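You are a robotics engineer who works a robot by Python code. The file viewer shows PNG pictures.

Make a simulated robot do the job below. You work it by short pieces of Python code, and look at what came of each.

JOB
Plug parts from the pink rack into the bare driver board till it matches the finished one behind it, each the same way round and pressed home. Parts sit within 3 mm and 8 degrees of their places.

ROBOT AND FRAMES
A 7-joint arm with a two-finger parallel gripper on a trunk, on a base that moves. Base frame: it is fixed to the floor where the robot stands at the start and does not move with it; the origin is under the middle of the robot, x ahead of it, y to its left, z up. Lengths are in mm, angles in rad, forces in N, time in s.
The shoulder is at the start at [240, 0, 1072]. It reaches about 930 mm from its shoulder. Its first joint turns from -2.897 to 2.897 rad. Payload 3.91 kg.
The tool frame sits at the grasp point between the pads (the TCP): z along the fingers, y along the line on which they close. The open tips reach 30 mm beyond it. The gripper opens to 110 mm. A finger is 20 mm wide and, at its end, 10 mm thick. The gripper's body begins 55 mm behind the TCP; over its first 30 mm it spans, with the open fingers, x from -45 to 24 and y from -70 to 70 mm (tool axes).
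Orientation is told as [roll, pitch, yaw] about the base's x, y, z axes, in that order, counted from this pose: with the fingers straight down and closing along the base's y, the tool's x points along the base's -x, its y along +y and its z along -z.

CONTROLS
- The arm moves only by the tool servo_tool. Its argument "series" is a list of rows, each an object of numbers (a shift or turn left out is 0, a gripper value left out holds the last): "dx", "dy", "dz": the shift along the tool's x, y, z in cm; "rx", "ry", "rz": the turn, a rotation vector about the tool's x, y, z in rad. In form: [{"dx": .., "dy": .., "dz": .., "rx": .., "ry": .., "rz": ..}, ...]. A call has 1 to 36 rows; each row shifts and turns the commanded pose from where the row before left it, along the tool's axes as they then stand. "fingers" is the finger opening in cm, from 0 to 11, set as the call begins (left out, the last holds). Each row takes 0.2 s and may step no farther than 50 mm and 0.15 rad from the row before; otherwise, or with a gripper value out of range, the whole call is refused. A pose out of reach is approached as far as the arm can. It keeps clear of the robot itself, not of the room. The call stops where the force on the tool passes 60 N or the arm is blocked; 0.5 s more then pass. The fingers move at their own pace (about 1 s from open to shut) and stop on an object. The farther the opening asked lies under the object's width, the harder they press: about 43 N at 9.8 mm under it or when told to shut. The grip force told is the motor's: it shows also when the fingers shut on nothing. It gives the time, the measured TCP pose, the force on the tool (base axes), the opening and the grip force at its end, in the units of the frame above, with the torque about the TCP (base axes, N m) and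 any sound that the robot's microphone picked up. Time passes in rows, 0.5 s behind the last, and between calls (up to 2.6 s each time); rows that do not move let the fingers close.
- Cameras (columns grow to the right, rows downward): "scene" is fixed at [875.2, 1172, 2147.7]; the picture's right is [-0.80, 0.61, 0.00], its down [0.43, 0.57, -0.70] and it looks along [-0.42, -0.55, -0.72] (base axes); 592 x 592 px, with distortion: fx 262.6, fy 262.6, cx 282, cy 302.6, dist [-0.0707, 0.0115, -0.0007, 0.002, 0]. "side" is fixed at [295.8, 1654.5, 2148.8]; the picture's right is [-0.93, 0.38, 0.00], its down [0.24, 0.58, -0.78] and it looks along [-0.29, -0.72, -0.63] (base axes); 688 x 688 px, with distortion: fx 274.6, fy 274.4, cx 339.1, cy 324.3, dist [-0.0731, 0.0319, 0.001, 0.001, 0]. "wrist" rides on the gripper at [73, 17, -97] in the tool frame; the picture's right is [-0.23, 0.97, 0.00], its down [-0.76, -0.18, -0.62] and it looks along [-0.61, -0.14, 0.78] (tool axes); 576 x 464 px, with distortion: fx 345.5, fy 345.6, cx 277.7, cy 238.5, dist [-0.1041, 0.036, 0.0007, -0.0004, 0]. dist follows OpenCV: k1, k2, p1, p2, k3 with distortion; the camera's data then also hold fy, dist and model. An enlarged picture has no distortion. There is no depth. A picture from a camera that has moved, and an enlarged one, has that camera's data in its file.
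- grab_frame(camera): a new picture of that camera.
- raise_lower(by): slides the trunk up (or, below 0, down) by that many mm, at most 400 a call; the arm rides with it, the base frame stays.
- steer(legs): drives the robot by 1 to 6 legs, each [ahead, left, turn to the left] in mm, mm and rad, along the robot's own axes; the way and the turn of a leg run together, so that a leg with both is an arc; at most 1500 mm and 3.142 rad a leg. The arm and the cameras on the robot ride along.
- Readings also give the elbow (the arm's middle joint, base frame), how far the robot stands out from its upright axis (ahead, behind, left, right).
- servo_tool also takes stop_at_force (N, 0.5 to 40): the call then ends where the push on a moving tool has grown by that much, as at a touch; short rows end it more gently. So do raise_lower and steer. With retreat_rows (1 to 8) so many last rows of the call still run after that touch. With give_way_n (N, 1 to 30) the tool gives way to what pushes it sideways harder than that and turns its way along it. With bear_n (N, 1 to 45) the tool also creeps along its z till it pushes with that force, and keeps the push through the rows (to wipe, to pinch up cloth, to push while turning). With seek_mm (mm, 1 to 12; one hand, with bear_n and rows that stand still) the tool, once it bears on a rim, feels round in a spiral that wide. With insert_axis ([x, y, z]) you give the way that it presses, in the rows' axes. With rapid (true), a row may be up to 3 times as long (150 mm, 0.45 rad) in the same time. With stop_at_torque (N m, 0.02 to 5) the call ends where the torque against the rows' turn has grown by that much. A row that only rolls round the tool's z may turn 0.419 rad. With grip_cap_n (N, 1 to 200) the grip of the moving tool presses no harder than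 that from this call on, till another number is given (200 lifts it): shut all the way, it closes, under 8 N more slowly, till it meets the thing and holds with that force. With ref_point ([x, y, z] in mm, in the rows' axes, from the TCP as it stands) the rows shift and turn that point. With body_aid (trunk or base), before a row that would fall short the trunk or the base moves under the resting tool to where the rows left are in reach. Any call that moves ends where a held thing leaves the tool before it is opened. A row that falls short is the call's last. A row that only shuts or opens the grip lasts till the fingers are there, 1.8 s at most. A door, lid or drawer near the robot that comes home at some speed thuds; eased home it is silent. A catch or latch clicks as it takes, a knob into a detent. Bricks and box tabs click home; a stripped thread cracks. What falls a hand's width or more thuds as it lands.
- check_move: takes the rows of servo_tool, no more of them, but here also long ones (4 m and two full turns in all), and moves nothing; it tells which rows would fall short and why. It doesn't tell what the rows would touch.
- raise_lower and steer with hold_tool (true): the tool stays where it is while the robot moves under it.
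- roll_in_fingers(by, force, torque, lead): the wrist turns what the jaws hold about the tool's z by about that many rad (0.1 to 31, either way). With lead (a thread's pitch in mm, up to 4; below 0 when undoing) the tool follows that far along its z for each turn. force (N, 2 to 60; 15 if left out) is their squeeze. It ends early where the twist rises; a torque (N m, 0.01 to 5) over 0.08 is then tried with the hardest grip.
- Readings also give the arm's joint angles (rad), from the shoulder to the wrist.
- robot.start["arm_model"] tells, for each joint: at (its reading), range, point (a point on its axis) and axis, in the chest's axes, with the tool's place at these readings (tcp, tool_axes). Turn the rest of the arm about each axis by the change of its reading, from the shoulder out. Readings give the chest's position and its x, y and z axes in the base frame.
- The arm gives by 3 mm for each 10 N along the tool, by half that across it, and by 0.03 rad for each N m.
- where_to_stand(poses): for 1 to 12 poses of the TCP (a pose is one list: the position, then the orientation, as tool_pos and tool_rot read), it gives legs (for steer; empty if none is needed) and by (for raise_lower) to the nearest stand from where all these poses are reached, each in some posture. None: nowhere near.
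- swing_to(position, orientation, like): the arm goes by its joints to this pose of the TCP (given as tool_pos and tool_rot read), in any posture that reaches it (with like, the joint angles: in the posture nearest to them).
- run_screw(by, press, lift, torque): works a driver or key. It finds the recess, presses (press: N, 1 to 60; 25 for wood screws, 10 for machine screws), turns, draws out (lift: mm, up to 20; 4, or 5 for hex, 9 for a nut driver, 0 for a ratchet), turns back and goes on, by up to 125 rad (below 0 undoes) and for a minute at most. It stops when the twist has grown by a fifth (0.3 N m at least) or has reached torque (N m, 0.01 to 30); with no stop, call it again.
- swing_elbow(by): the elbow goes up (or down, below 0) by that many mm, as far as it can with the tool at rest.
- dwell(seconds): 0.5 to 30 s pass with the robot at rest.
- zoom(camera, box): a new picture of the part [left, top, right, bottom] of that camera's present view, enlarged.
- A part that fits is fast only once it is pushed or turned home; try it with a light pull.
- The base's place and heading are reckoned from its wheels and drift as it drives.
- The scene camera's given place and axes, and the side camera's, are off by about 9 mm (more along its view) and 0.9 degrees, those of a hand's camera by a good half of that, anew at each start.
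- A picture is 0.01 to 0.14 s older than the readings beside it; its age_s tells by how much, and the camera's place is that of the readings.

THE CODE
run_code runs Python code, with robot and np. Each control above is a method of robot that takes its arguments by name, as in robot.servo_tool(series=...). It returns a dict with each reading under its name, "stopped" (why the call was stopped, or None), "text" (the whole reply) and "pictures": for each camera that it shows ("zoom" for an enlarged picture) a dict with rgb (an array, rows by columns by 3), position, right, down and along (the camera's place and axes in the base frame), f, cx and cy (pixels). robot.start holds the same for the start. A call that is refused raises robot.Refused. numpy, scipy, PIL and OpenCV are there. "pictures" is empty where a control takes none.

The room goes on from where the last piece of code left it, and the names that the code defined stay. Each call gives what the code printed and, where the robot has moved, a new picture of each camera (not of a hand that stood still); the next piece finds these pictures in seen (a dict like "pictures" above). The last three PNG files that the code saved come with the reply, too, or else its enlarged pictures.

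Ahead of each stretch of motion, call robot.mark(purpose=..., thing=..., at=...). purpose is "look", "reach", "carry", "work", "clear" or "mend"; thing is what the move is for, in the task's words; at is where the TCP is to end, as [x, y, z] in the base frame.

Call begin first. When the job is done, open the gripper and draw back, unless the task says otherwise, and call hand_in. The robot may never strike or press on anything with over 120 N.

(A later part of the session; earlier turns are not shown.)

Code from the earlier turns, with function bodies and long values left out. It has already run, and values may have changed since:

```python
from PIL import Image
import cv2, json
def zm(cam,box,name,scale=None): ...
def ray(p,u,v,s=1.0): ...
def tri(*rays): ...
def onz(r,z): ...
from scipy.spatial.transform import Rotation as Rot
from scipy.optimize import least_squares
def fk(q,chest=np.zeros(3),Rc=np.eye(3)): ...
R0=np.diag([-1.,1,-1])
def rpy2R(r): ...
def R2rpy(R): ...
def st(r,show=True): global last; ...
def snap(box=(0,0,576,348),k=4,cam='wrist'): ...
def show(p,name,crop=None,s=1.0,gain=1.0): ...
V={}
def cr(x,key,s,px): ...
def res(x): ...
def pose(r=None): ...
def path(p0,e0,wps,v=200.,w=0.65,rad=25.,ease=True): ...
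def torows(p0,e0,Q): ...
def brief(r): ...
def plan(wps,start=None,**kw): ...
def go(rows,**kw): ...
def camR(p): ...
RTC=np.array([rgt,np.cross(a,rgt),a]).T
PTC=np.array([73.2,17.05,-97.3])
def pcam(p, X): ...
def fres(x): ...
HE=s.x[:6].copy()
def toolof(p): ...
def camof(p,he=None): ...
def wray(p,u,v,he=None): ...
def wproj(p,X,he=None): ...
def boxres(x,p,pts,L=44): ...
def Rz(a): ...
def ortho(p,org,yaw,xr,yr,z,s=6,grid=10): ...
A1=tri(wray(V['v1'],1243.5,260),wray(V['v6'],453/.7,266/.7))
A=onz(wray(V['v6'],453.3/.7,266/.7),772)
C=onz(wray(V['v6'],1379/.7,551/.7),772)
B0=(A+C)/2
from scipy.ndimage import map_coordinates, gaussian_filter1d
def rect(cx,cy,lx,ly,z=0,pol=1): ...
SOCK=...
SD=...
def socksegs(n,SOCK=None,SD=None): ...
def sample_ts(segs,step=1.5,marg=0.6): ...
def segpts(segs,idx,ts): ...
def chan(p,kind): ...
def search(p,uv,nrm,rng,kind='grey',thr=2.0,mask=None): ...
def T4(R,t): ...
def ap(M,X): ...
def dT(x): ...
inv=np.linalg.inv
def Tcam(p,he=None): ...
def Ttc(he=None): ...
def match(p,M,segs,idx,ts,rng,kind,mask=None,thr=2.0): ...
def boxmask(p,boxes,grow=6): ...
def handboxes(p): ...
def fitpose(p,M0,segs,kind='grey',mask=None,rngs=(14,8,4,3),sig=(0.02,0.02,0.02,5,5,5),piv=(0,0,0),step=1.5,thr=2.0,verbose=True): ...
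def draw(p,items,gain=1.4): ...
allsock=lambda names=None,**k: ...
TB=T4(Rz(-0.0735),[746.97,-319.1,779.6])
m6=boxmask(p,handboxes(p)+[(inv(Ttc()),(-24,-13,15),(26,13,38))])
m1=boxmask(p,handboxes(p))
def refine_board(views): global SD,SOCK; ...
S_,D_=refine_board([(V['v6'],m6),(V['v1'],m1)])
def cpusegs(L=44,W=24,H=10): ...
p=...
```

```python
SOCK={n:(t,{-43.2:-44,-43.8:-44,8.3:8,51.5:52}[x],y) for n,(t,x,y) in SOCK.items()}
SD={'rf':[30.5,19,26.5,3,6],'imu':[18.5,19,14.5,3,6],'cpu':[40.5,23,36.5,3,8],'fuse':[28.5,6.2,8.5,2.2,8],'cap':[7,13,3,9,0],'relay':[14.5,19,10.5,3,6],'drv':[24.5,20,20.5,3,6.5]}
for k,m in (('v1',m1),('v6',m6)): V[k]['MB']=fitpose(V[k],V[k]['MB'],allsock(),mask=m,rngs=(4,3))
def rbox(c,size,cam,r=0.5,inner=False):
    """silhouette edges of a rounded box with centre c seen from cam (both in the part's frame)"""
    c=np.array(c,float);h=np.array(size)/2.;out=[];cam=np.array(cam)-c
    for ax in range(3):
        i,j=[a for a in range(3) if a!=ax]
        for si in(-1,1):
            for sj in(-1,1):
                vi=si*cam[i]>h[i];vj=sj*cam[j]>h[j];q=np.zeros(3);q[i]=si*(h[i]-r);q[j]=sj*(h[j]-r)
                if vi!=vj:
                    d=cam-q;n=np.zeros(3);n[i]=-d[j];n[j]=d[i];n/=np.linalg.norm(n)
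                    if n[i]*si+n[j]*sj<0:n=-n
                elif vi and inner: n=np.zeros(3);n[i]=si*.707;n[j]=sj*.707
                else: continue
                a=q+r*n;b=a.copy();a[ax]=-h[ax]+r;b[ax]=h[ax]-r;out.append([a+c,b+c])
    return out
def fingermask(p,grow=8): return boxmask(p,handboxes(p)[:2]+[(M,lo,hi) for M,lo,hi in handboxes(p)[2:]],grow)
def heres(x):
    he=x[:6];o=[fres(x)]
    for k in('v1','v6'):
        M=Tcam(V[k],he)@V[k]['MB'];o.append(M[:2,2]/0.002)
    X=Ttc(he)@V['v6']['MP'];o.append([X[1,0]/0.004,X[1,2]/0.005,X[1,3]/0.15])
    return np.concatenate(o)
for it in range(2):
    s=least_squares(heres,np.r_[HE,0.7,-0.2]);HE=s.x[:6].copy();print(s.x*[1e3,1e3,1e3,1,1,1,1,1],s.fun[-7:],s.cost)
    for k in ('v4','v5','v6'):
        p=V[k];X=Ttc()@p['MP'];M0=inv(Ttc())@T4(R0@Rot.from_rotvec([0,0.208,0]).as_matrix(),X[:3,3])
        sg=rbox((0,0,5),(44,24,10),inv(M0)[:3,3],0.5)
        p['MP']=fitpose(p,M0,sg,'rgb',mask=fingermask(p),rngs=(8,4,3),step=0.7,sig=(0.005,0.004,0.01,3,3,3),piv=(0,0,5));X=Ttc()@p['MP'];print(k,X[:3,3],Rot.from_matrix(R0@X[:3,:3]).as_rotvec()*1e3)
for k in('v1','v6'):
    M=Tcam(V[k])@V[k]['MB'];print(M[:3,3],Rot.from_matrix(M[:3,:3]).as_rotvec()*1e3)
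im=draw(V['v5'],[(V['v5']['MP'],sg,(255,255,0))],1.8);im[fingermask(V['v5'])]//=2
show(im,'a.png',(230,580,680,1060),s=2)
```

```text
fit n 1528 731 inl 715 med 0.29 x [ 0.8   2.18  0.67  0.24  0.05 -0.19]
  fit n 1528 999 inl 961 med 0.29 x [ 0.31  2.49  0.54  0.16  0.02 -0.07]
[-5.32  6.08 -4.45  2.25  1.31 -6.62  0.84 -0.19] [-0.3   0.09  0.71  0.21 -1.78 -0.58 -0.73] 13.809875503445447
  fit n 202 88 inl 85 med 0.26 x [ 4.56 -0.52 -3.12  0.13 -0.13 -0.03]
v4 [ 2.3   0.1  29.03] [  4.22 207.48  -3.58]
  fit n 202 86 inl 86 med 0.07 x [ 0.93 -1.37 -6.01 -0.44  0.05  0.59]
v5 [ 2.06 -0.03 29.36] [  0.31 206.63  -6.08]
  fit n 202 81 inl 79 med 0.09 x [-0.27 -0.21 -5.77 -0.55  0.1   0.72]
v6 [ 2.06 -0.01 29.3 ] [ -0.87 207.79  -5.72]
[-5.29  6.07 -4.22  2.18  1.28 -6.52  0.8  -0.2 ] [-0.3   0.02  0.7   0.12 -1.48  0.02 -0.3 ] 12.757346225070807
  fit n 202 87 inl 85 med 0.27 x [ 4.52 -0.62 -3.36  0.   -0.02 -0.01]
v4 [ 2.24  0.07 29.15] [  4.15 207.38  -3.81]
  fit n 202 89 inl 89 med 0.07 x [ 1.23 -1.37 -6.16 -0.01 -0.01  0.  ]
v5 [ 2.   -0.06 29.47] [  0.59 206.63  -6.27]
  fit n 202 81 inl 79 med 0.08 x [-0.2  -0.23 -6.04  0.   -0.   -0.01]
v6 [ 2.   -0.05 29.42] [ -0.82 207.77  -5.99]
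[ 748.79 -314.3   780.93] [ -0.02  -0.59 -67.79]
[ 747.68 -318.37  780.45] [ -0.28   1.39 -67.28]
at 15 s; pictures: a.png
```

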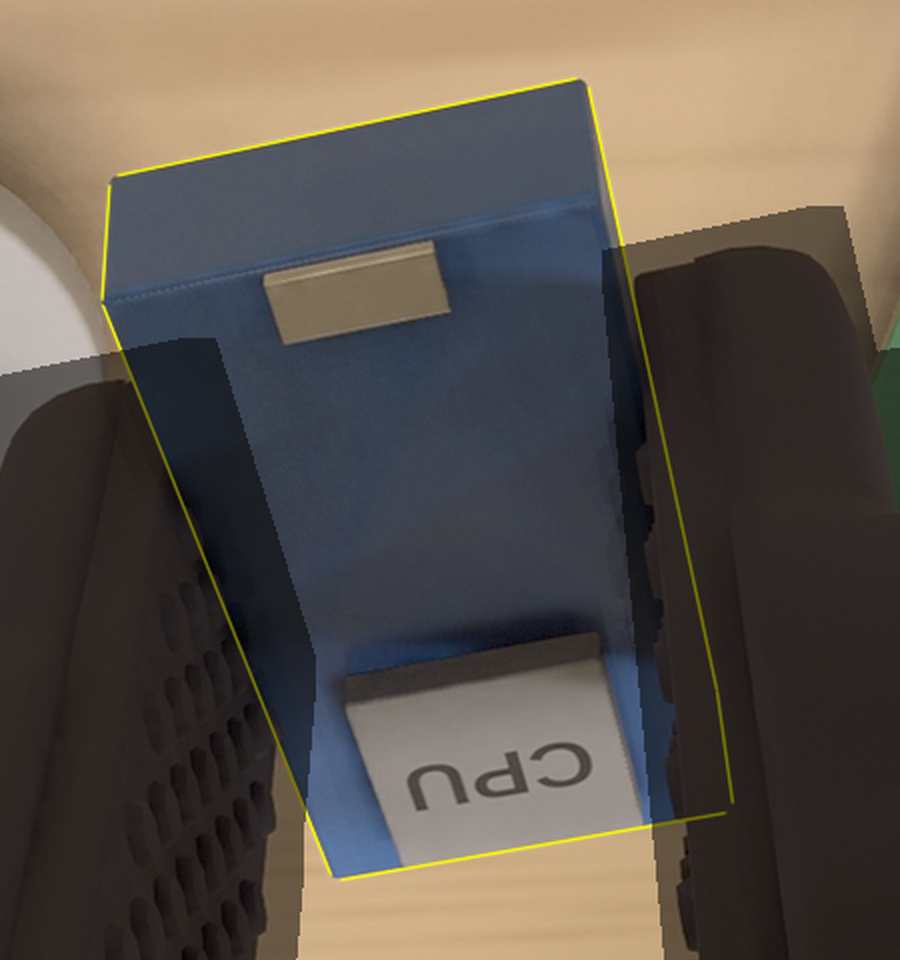

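```python
TB=T4(Rz(-0.0673),[747.68,-318.37,780.45])
def vis(p): return TB@inv(p['MB'])@inv(Ttc())
def pe(T,near=0.0):
    e=R2rpy(T[:3,:3]);e[2]=near+(e[2]-near+np.pi)%(2*np.pi)-np.pi;return T[:3,3].copy(),e
def TT(pe_): return T4(rpy2R(pe_[1]),pe_[0])
def tr(x=0,y=0,z=0): return T4(np.eye(3),[x,y,z])
XP=T4(R0@Rot.from_rotvec([0,0.2075,-0.003]).as_matrix(),[2.0,-0.05,29.45])
cmd=pe(vis(V['v6']));print(cmd)
tgt=pe(TB@tr(-44,-13,14)@inv(XP));print(tgt)
rows=plan([(tgt[0]+[0,0,25],tgt[1]),tgt],start=cmd,v=110);print(len(rows))
robot.mark(purpose='carry',thing='CPU module',at=[float(v) for v in tgt[0]-[0,0,14]])
r=go(rows);cmd=tgt
def look_board(key,box=(0,0,576,300),k=4,extra=[],names=None,near=0.0):
    p=V[key]=snap(box,k);m=boxmask(p,handboxes(p)+extra)
    p['MB']=fitpose(p,inv(Tcam(p))@TB,allsock(names),mask=m,rngs=(20,12,6,3,3),sig=(0.01,0.01,0.01,3,3,3));p['m']=m
    v=pe(vis(p),near);print('vis-cmd',v[0]-cmd[0],(v[1]-cmd[1])*1e3,' cam-cmd',toolof(p)[0]-cmd[0],' read-cmd',p['tp']-cmd[0]);return p
p=look_board('v7',extra=[(inv(Ttc())@XP,(-22,-12,-7),(22,12,13))])
sg=rbox((0,0,5),(44,24,10),inv(inv(Ttc())@XP)[:3,3],0.5)
p['MP']=fitpose(p,inv(Ttc())@XP,sg,'rgb',mask=fingermask(p),rngs=(4,3),step=0.7,sig=(0.005,0.004,0.01,1,1,1),piv=(0,0,5))
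E=inv(p['MB']@tr(-44,-13,0))@p['MP'];print('part in socket frame',E[:3,3],Rot.from_matrix(E[:3,:3]).as_rotvec()*1e3)
show(draw(p,[(p['MB'],allsock(),(255,255,0)),(p['MP'],sg,(0,255,255))]),'a.png',s=0.7)
```

```text
(array([ 688.4 , -348.02,  901.14]), array([ 0.  , -0.21, -0.08]))
(array([ 698.81, -328.06,  823.68]), array([-0.  , -0.21, -0.06]))
6
t 17.1 pos [699.4, -327.2, 822.7] rot [0.0, -0.209, -0.062] F [-0.5, 0.5, 0.6] T [0.04, -0.02, 0.04] open 22.6 42.4 q [-1.326, 1.494, 1.667, 2.115, 1.857, 1.407, 2.185] stop: None ["joints allow a turn about the tool's z of: [0.873, -5.411]"]
  fit n 1528 737 inl 682 med 0.35 x [-0.97  0.94 -1.17 -0.3  -1.02  0.29]
vis-cmd [0.65 1.11 0.08] [ 0.4  -2.25  2.6 ]  cam-cmd [0.32 0.21 0.42]  read-cmd [ 0.59  0.86 -0.98]
  fit n 202 84 inl 84 med 0.12 x [ 2.97  0.1  -1.3  -0.45  0.04  0.46]
part in socket frame [ 0.19  1.23 14.55] [ 3.37 -2.14  1.39]
at 17 s; pictures: scene, wrist, side, a.png
```

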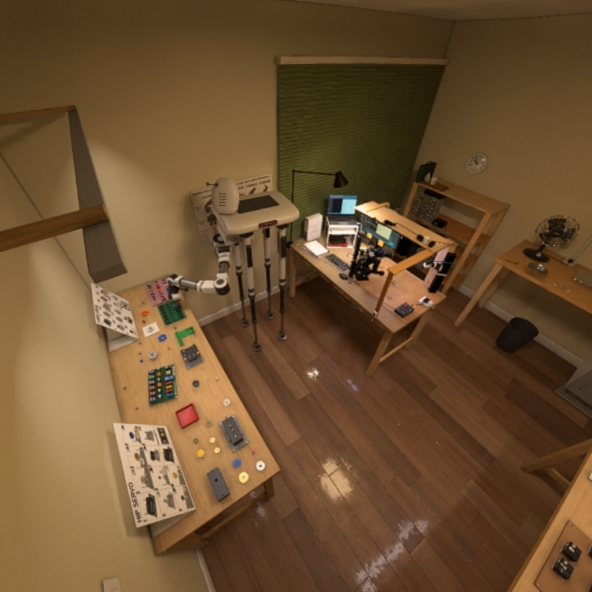

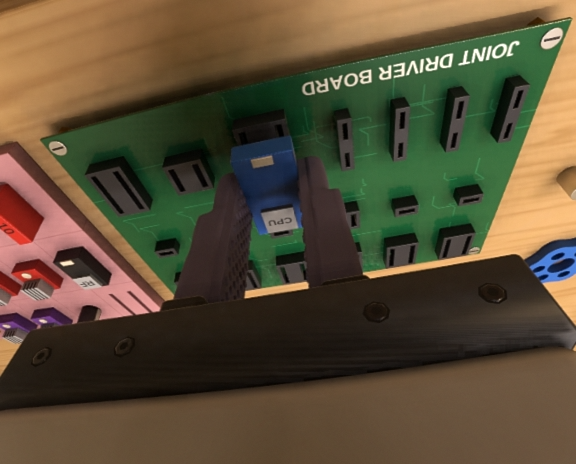

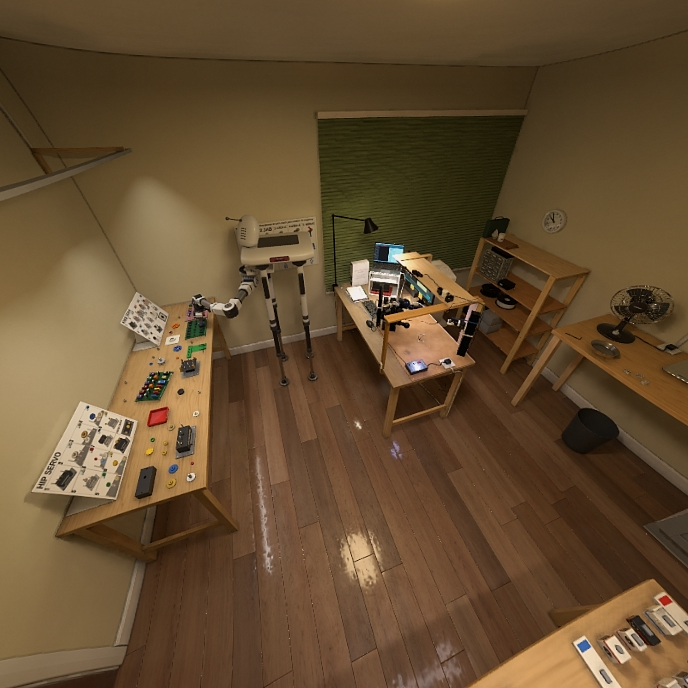

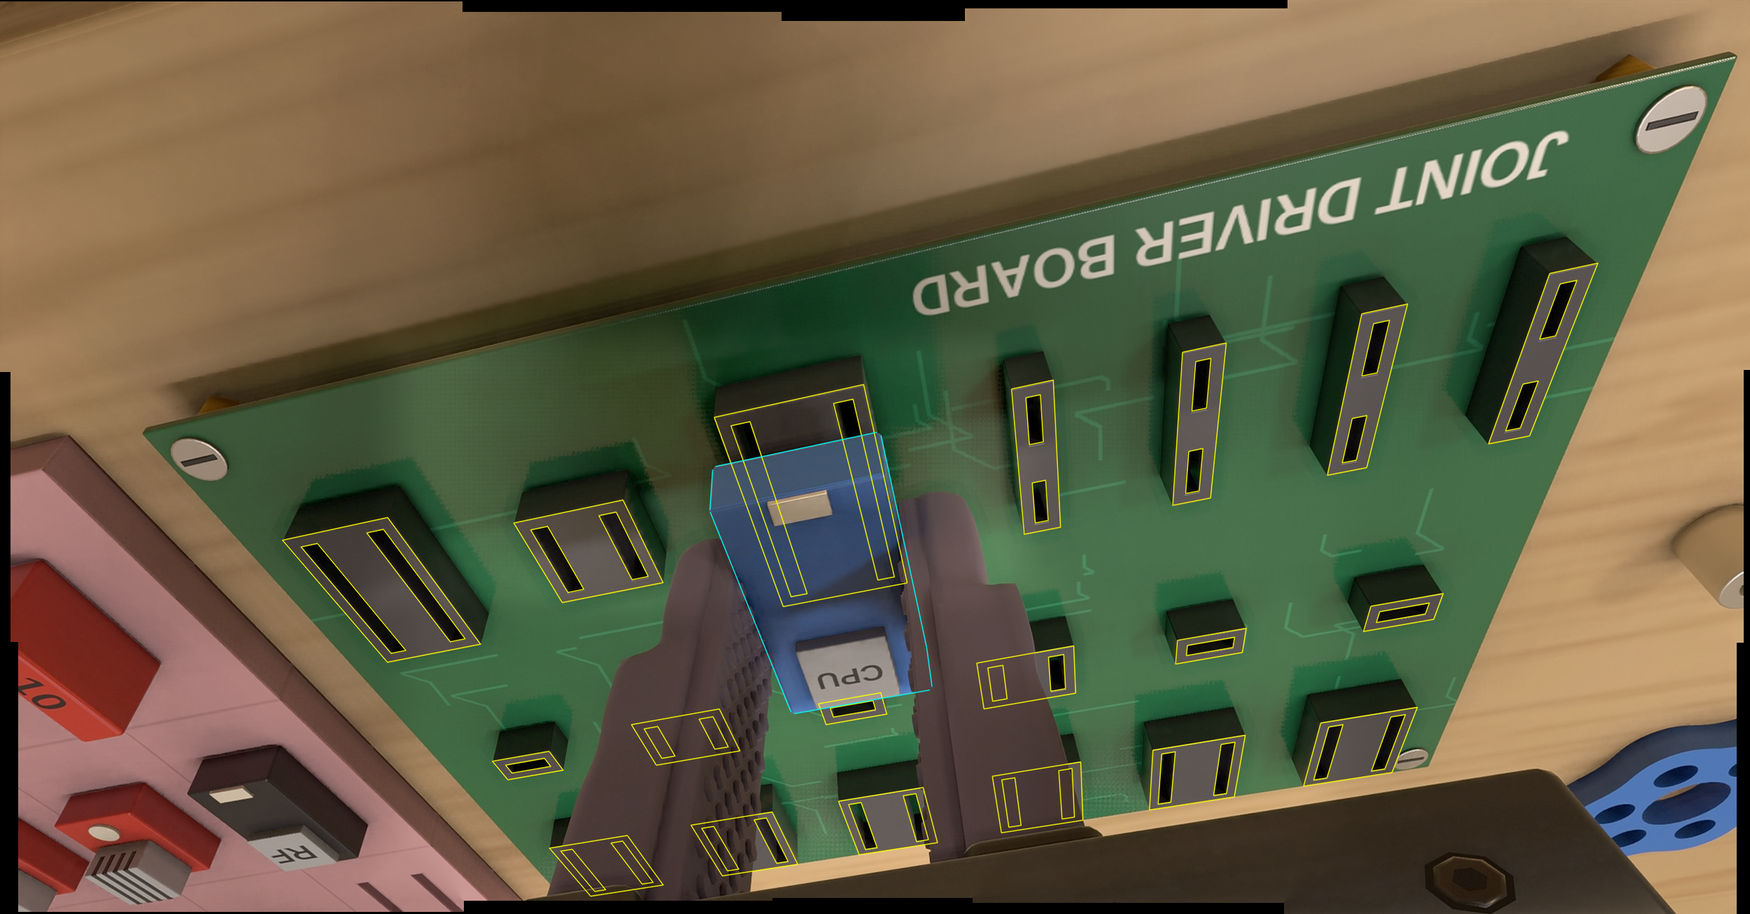

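```python
def zrows(start,steps):
    """steps: list of world-frame offsets from start (absolute), orientation offsets optional"""
    Q=[np.r_[start[0]+np.array(s[:3]),start[1]+(np.array(s[3:]) if len(s)>3 else 0)] for s in steps]
    return torows(start[0],start[1],Q),(Q[-1][:3],Q[-1][3:])
c=TB[:3,:3]@np.array([-0.3,-1.2,0])
rows,end=zrows(cmd,[[c[0]*0.8,c[1]*0.8,-2]]+[[c[0],c[1],-z] for z in (4,5.5,7,8.5,10,11.5,13,14.3)])
r=go(rows,stop_at_force=7);cmd=end
p=look_board('v8',box=(100,60,450,280),extra=[(inv(Ttc())@XP,(-22,-12,-7),(22,12,13))])
p['MP']=fitpose(p,inv(Ttc())@XP,sg,'rgb',mask=fingermask(p),rngs=(8,4,3),step=0.7,sig=(0.01,0.02,0.01,1,1,1),piv=(0,0,5))
E=inv(p['MB']@tr(-44,-13,0))@p['MP'];print('part in socket frame',E[:3,3],Rot.from_matrix(E[:3,:3]).as_rotvec()*1e3)
show(p,'a.png',gain=1.5)
```

```text
t 19.4 pos [699.5, -329.7, 812.7] rot [0.0, -0.209, -0.062] F [0.5, 0.6, 0.0] T [0.03, 0.0, -0.01] open 22.6 43.0 q [-1.325, 1.484, 1.689, 2.114, 1.878, 1.393, 2.18] stop: stopped in row 9: the force on the tool changed by as much as was asked; the commanded pose now lies on the row's line, as far along as the tool got ["joints allow a turn about the tool's z of: [0.873, -5.411]", "stopped in row 9: the force on the tool changed by as much as was asked; the commanded pose now lies on the row's line, as far along as the tool got"]
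  fit n 1528 375 inl 325 med 0.39 x [-0.19  1.04 -0.53  0.05  0.06  0.77]
vis-cmd [0.49 1.08 3.86] [ 0.64 -3.22  1.87]  cam-cmd [0.57 1.16 4.69]  read-cmd [ 1.07 -0.46  3.32]
  fit n 202 79 inl 79 med 0.09 x [ 2.59 10.97 -3.81 -1.05  0.24  1.19]
part in socket frame [-0.9   0.19  4.76] [ 3.22  7.75 -1.8 ]
at 19 s; pictures: scene, wrist, side, a.png
```

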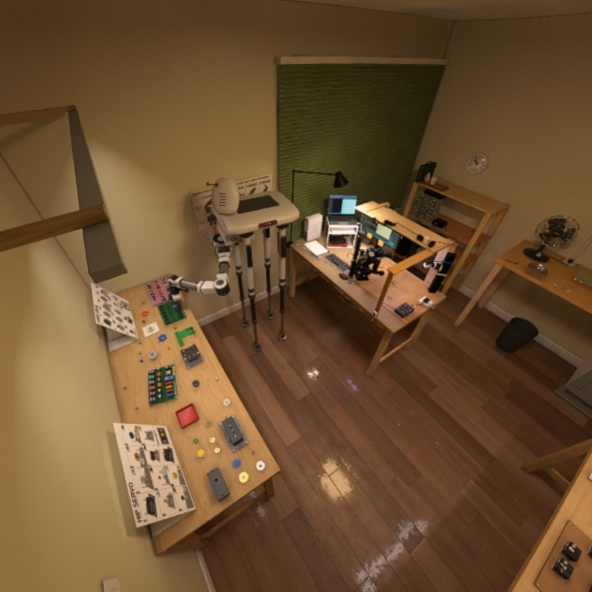

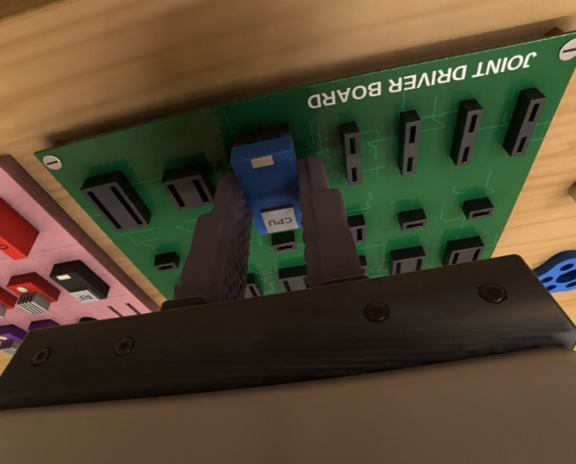

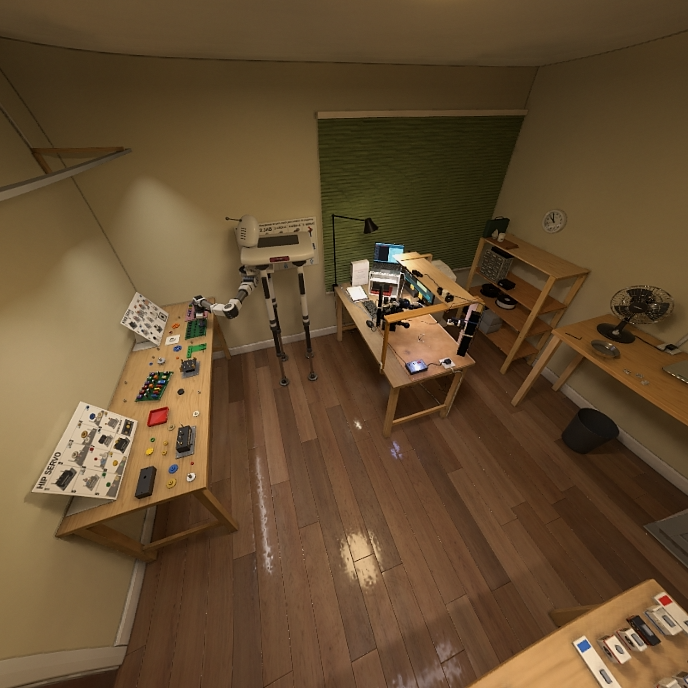

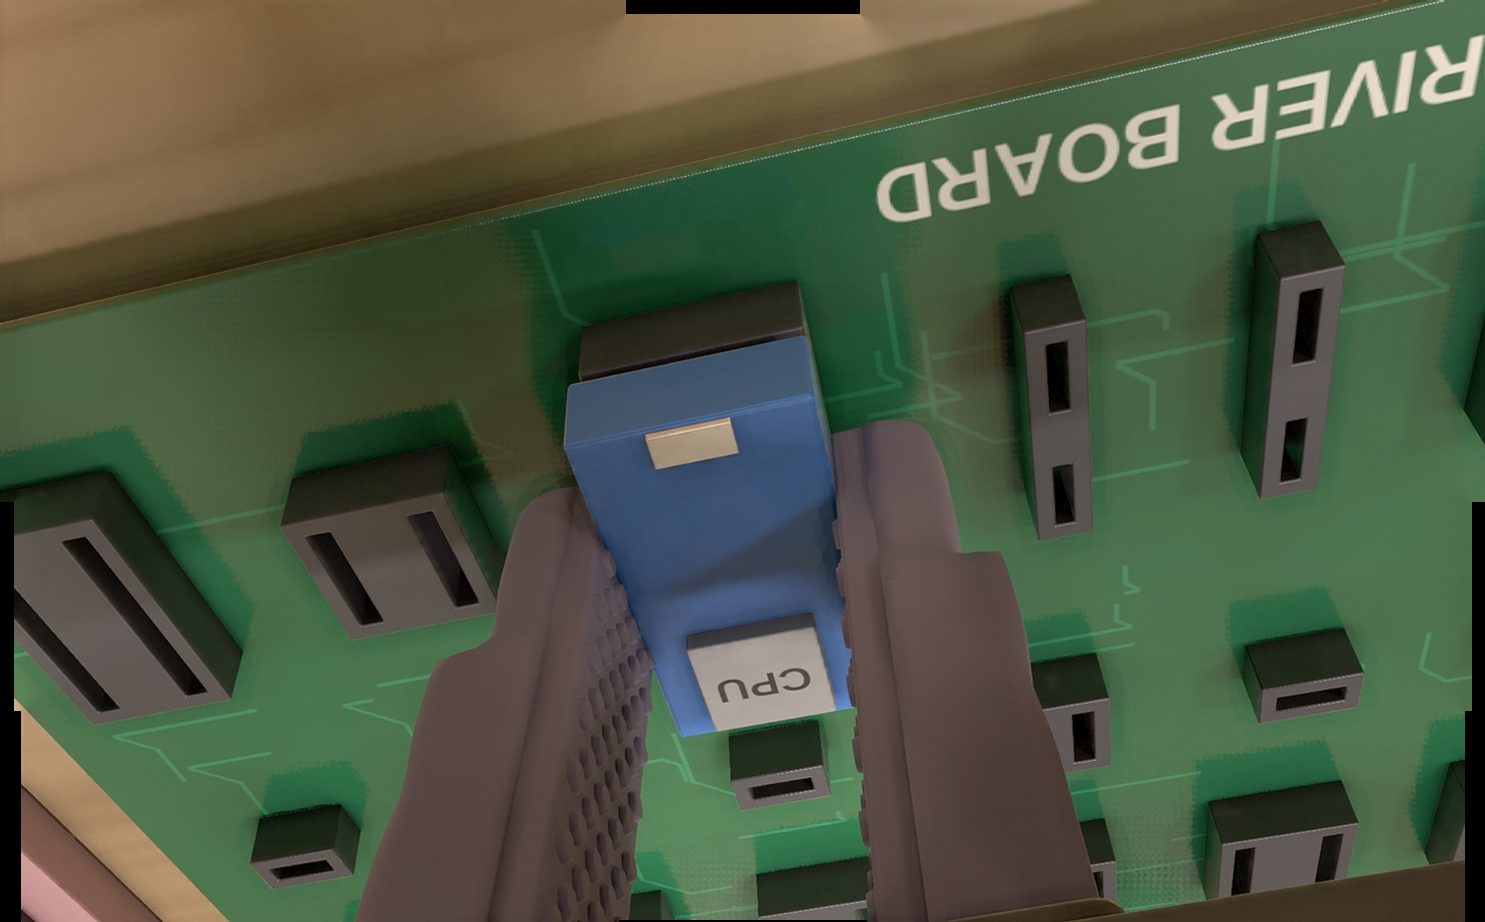

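```python
p=V['v2'];M0=inv(Tcam(p))@T4(Rz(0.139),[1192.5,-88.5,765.5])
sg2=rbox((0,0,5),(44,24,10),inv(M0)[:3,3],0.5)
M=fitpose(p,M0,sg2,'rgb',rngs=(12,6,3),step=0.7,sig=(0.003,0.003,0.01,3,3,3),piv=(0,0,5));print((Tcam(p)@M)[:3,3])
pins=[]
for sy in(-8,8):
    for L,col in((5,0),(6,0),(7,0)): pins.append([(-17.5,sy-2,-L),(-17.5,sy-1.2,-L)])
show(draw(p,[(M,sg2+pins,(0,255,0))],1.5),'a.png',(760,815,910,900),s=8)
def patch(p,X,M,n=60):
    u=pcam(p,ap(M,X));return u
for k in('v5','v6','v7','v8'):
    p=V[k];g=cv2.cvtColor(p['rgb'],cv2.COLOR_RGB2GRAY).astype(np.float32)
    out=[]
    for (u0,v0) in [(430,998),(369,750),(455,736)]:
        u=u0-V['v5']['cx']+p['cx'];v=v0-V['v5']['cy']+p['cy']
        c=cv2.cornerSubPix(g,np.array([[[u,v]]],np.float32),(7,7),(-1,-1),(3,50,1e-3))[0,0];out.append(c-[p['cx'],p['cy']])
    print(k,np.array(out).ravel())
zm('scene',[165,298,185,318],'b.png',1.4)
```

```text
fit n 202 168 inl 134 med 0.26 x [-0.41 -1.05 -0.25  2.94 -0.96 -3.38]
[1195.55  -89.04  762.12]
v5 [ -42.78  -34.12  -98.22 -283.17  -15.49 -299.55]
v6 [ -44.09  -37.76  -98.2  -283.13  -15.35 -299.95]
v7 [ -43.    -35.4   -98.54 -283.12  -16.04 -300.05]
v8 [ -42.92  -34.82  -98.47 -282.89  -15.89 -299.8 ]
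at 19 s; pictures: a.png, b.png
```

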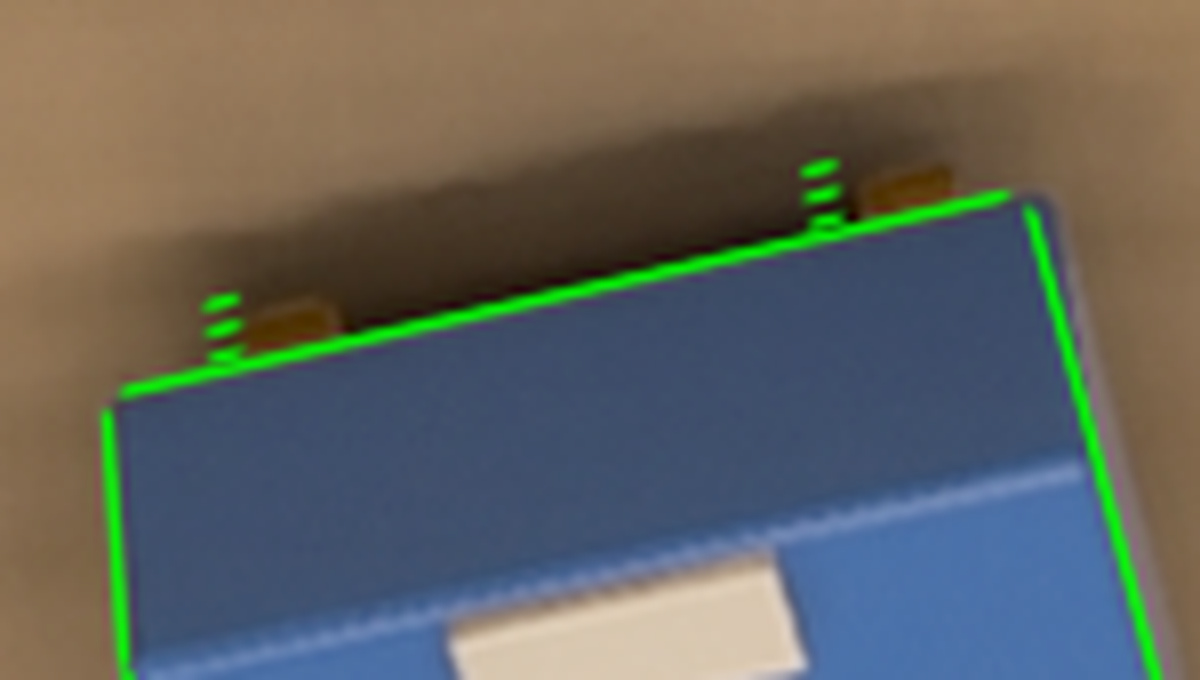

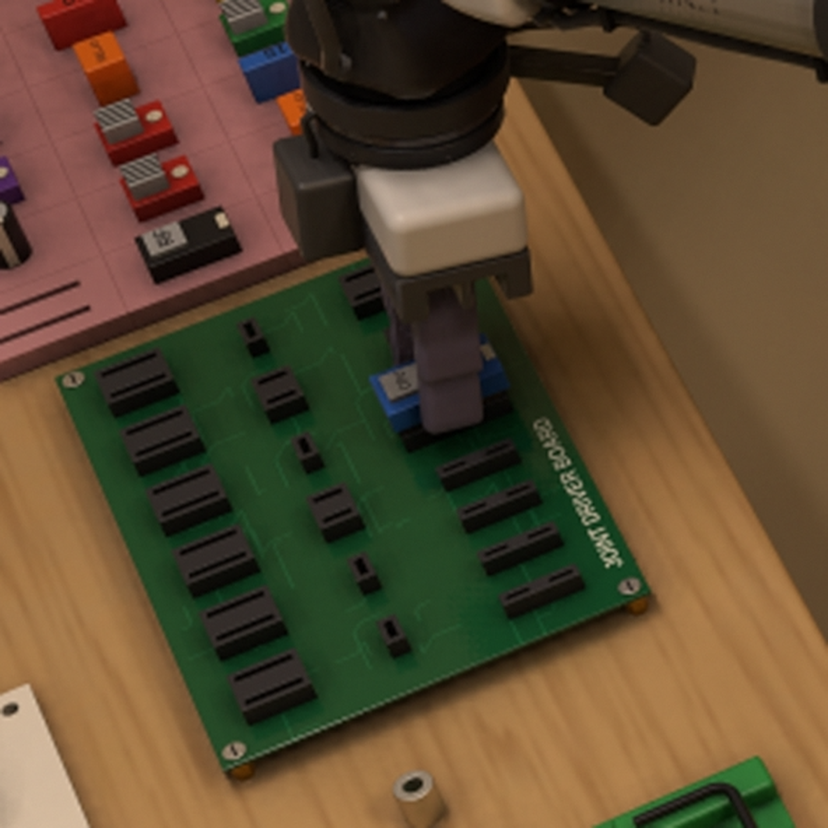

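```python
cmd=(cmd[0]+[0,0,3.8],cmd[1])
robot.mark(purpose='work',thing='CPU module, press home',at=[699,-329.5,809.5])
def depth(key,sock,X,names=None,box=(150,90,400,250),extra=None):
    p=look_board(key,box=box,extra=extra or [(inv(Ttc())@X,(-22,-12,-7),(22,12,13))],names=names)
    E=inv(p['MB']@tr(*SOCK[sock][1:],0))@inv(Ttc())@X;print('part in socket frame',E[:3,3],Rot.from_matrix(E[:3,:3]).as_rotvec()*1e3);return p
rows,end=zrows(cmd,[[0,0,-z] for z in (1.5,3,4.5,6,6,6)])
r=go(rows);cmd=end
p=depth('v9','CPU',XP);show(p,'a.png',gain=1.5)
```

```text
t 20.7 pos [699.1, -330.1, 811.4] rot [0.001, -0.215, -0.062] F [0.8, 2.3, 11.9] T [0.05, -0.01, -0.01] open 22.6 42.7 q [-1.325, 1.482, 1.693, 2.115, 1.887, 1.389, 2.176] stop: None ['mean force: [1.23, 2.35, 11.78]', "joints allow a turn about the tool's z of: [0.873, -5.585]"]
  fit n 1528 133 inl 124 med 0.35 x [ 1.5   1.56 -0.51  0.55 -0.4  -0.02]
vis-cmd [0.51 1.03 4.95] [ 0.45 -8.38  3.06]  cam-cmd [1.07 0.56 4.99]  read-cmd [ 0.67 -0.86  4.22]
part in socket frame [ 0.39 -0.11  2.49] [ 0.48 -8.37  3.16]
at 21 s; pictures: scene, wrist, side, a.png
```

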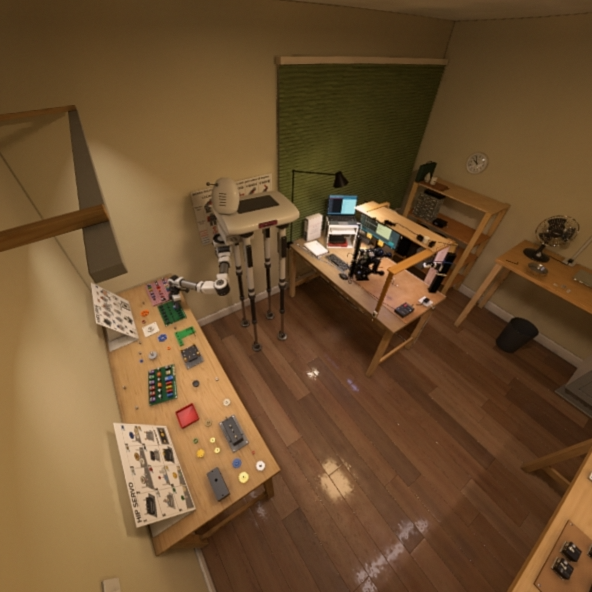

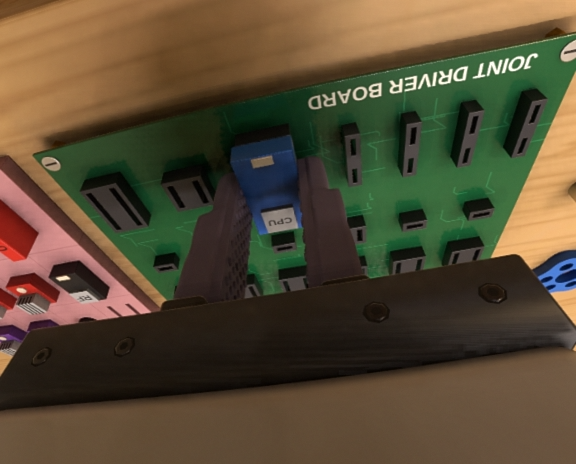

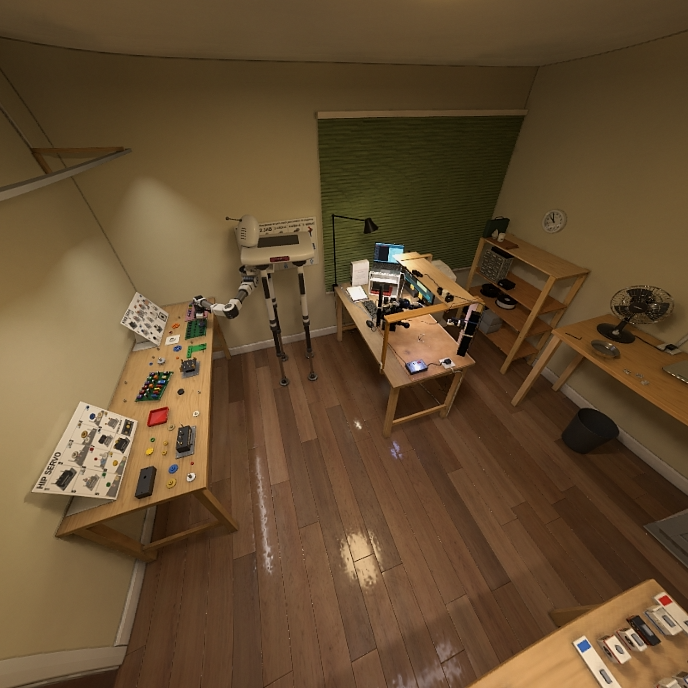

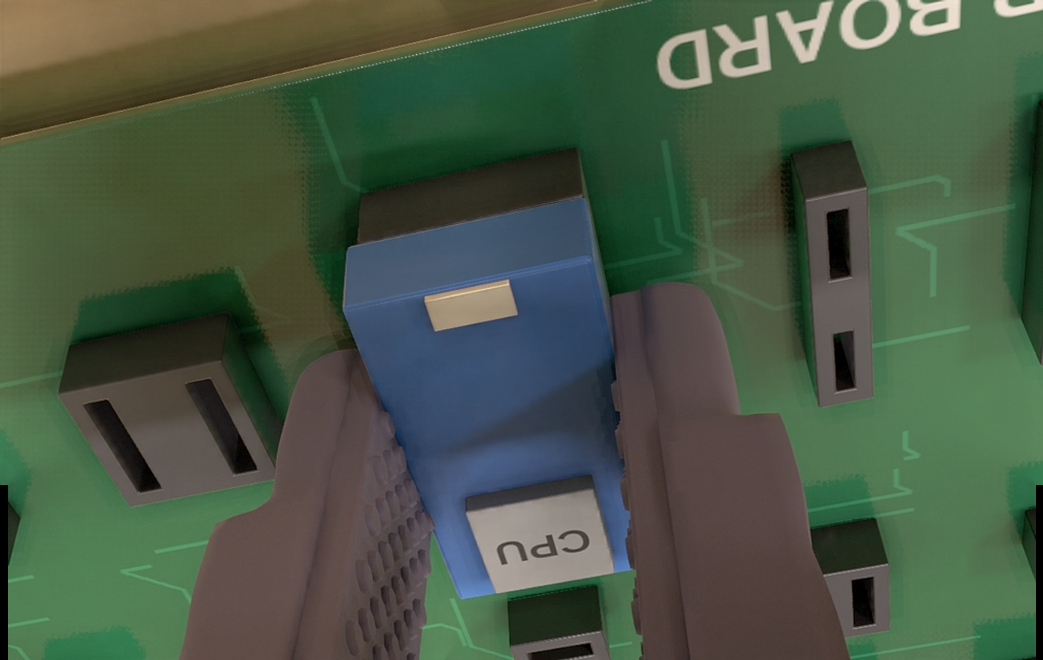

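```python
def tagpos(p):
    g=cv2.cvtColor(p['rgb'],cv2.COLOR_RGB2GRAY).astype(np.float32);out=[]
    for (u0,v0) in [(430,998),(369,750),(455,736)]:
        u=u0-V['v5']['cx']+p['cx'];v=v0-V['v5']['cy']+p['cy']
        c=cv2.cornerSubPix(g,np.array([[[u,v]]],np.float32),(7,7),(-1,-1),(3,50,1e-3))[0,0];out.append(c-[p['cx'],p['cy']])
    return np.array(out).ravel()
print(tagpos(V['v9']))
rows,end=zrows(cmd,[[0,-0.3,-z] for z in (1.5,3,4.5,4.5,4.5)])
r=go(rows);cmd=end
p=depth('v10','CPU',XP,box=(100,90,450,250));print(tagpos(p));show(p,'a.png',gain=1.5)
```

```text
[ -43.08  -36.01  -98.28 -282.85  -15.7  -299.91]
t 21.8 pos [699.1, -330.1, 811.4] rot [0.001, -0.216, -0.062] F [0.9, 2.9, 19.9] T [0.02, -0.01, -0.03] open 22.6 43.2 q [-1.325, 1.482, 1.695, 2.115, 1.888, 1.388, 2.175] stop: None ['mean force: [0.86, 1.69, 19.75]', "joints allow a turn about the tool's z of: [0.873, -5.585]"]
  fit n 1528 302 inl 269 med 0.4 x [ 0.26 -1.55 -0.39  0.75 -0.46 -0.14]
vis-cmd [0.34 1.34 9.67] [ 1.56 -6.95  2.71]  cam-cmd [1.01 0.84 9.44]  read-cmd [ 0.67 -0.56  8.72]
part in socket frame [ 0.18 -0.08  2.69] [ 1.56 -6.94  3.03]
[ -43.    -35.74  -98.41 -282.85  -15.9  -299.94]
at 22 s; pictures: scene, wrist, side, a.png
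```

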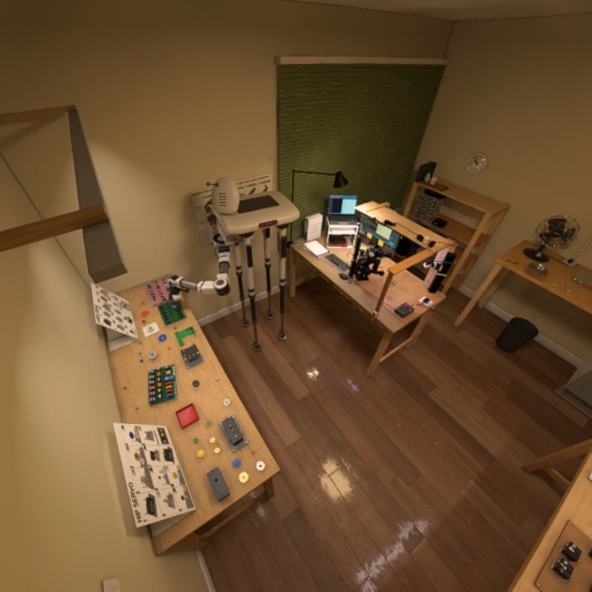

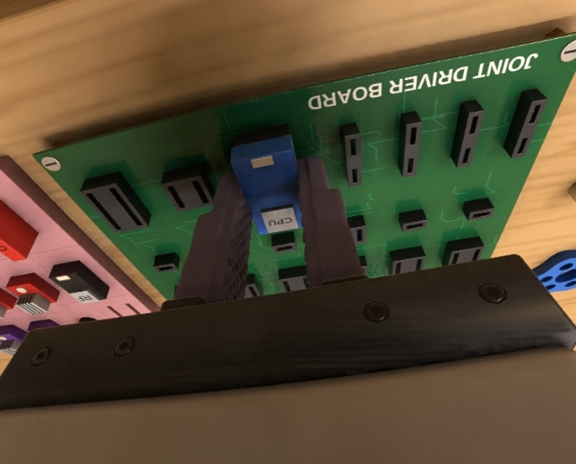

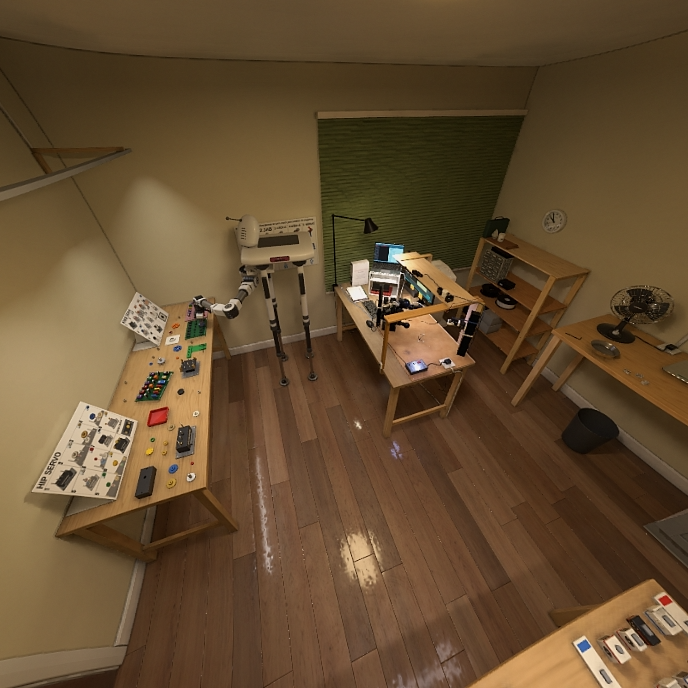

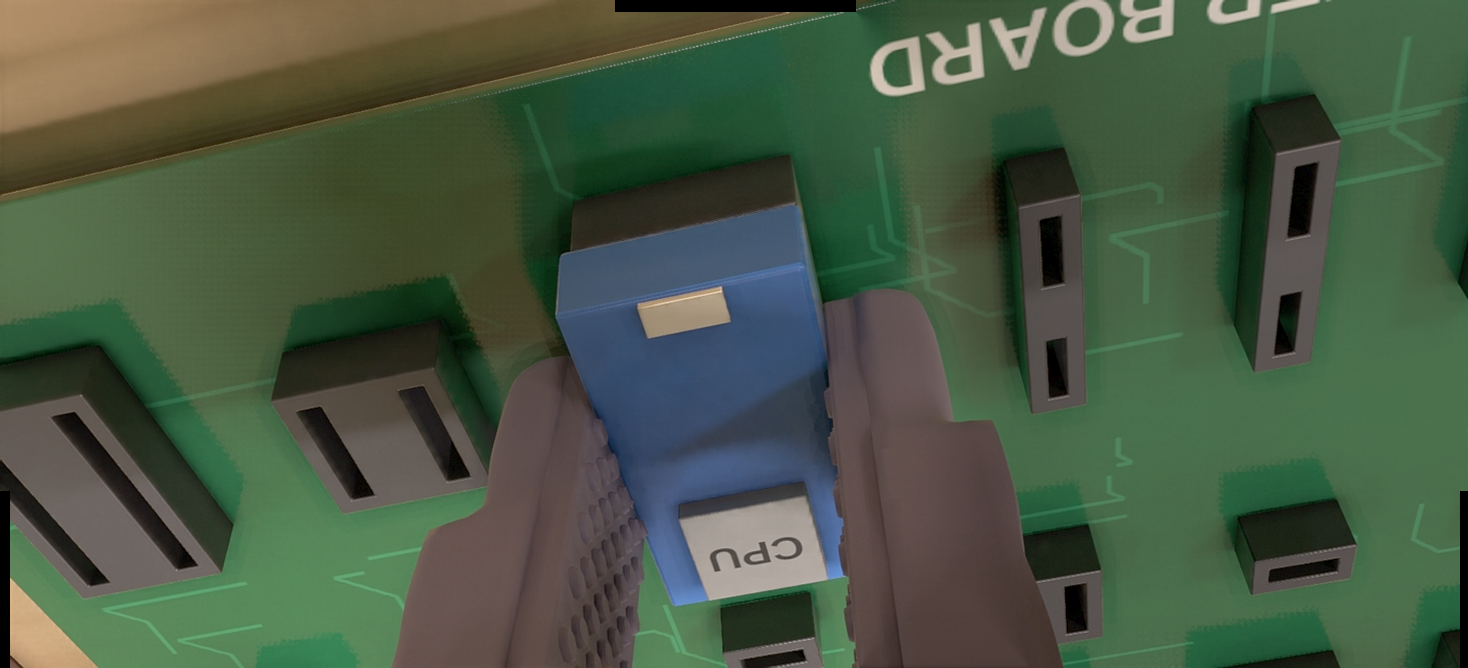

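```python
def bray(p,M,u,v):
    Mi=inv(M);d=Mi[:3,:3]@np.array([(u-p['cx'])/p['f'],(v-p['cy'])/p['f'],1]);return Mi[:3,3],d/np.linalg.norm(d)
for n,a,b,c in [('scrA',(1243.5,260),(453.3/.7,266/.7),(199/.7,459/.7)),('cornerA',(1222,241),(416/.7,242/.7),(143/.7,432/.7)),('scrD',(2028.5,151),None,(1671/.7,120/.7)),('cornerD',(2055,126),None,(1737/.7,58/.7)),('scrC',None,(1379/.7,551/.7),(1411/.7,759/.7))]:
    print(n,tri(*[bray(V[k],V[k]['MB'],*px) for k,px in(('v1',a),('v6',b),('v7',c)) if px]))
p=V['v10']
for px in [(575,201),(791,155)]:
    o,d=bray(p,p['MB'],*px);print('cpu socket foot',o+d*((-44-20.25-o[0])/d[0]))
for px in [(1004,161),(1065,149)]:
    o,d=bray(p,p['MB'],*px);print('fuse socket foot',o+d*((-44-14.25-o[0])/d[0]))
show(V['v5'],'a.png',(840,280,1340,620),s=3,gain=1.8)
show(V['v5'],'b.png',(1220,340,1760,740),s=2.8,gain=1.8)
```

```text
scrA (array([ -72.  , -108.91,   -7.66]), [0.1320060758596892, 0.061860725565987984, 0.1084006209653121])
cornerA (array([ -78.04, -114.62,   -9.07]), [0.19421945249577185, 0.12320803666976285, 0.24890487037002487])
scrD (array([-71.53, 109.53,  -8.34]), [0.09406207030657168, 0.09406207030654097])
cornerD (array([-76.31, 116.9 , -11.32]), [0.12207370671119724, 0.12207370671122103])
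scrC (array([ 72.64, 109.24,  -8.35]), [0.15428586757588283, 0.15428586757588092])
cpu socket foot [-64.25 -24.28  -8.16]
cpu socket foot [-64.25  -1.37  -7.96]
fuse socket foot [-58.25  19.92  -8.02]
fuse socket foot [-58.25  26.14  -7.84]
at 22 s; pictures: a.png, b.png
```

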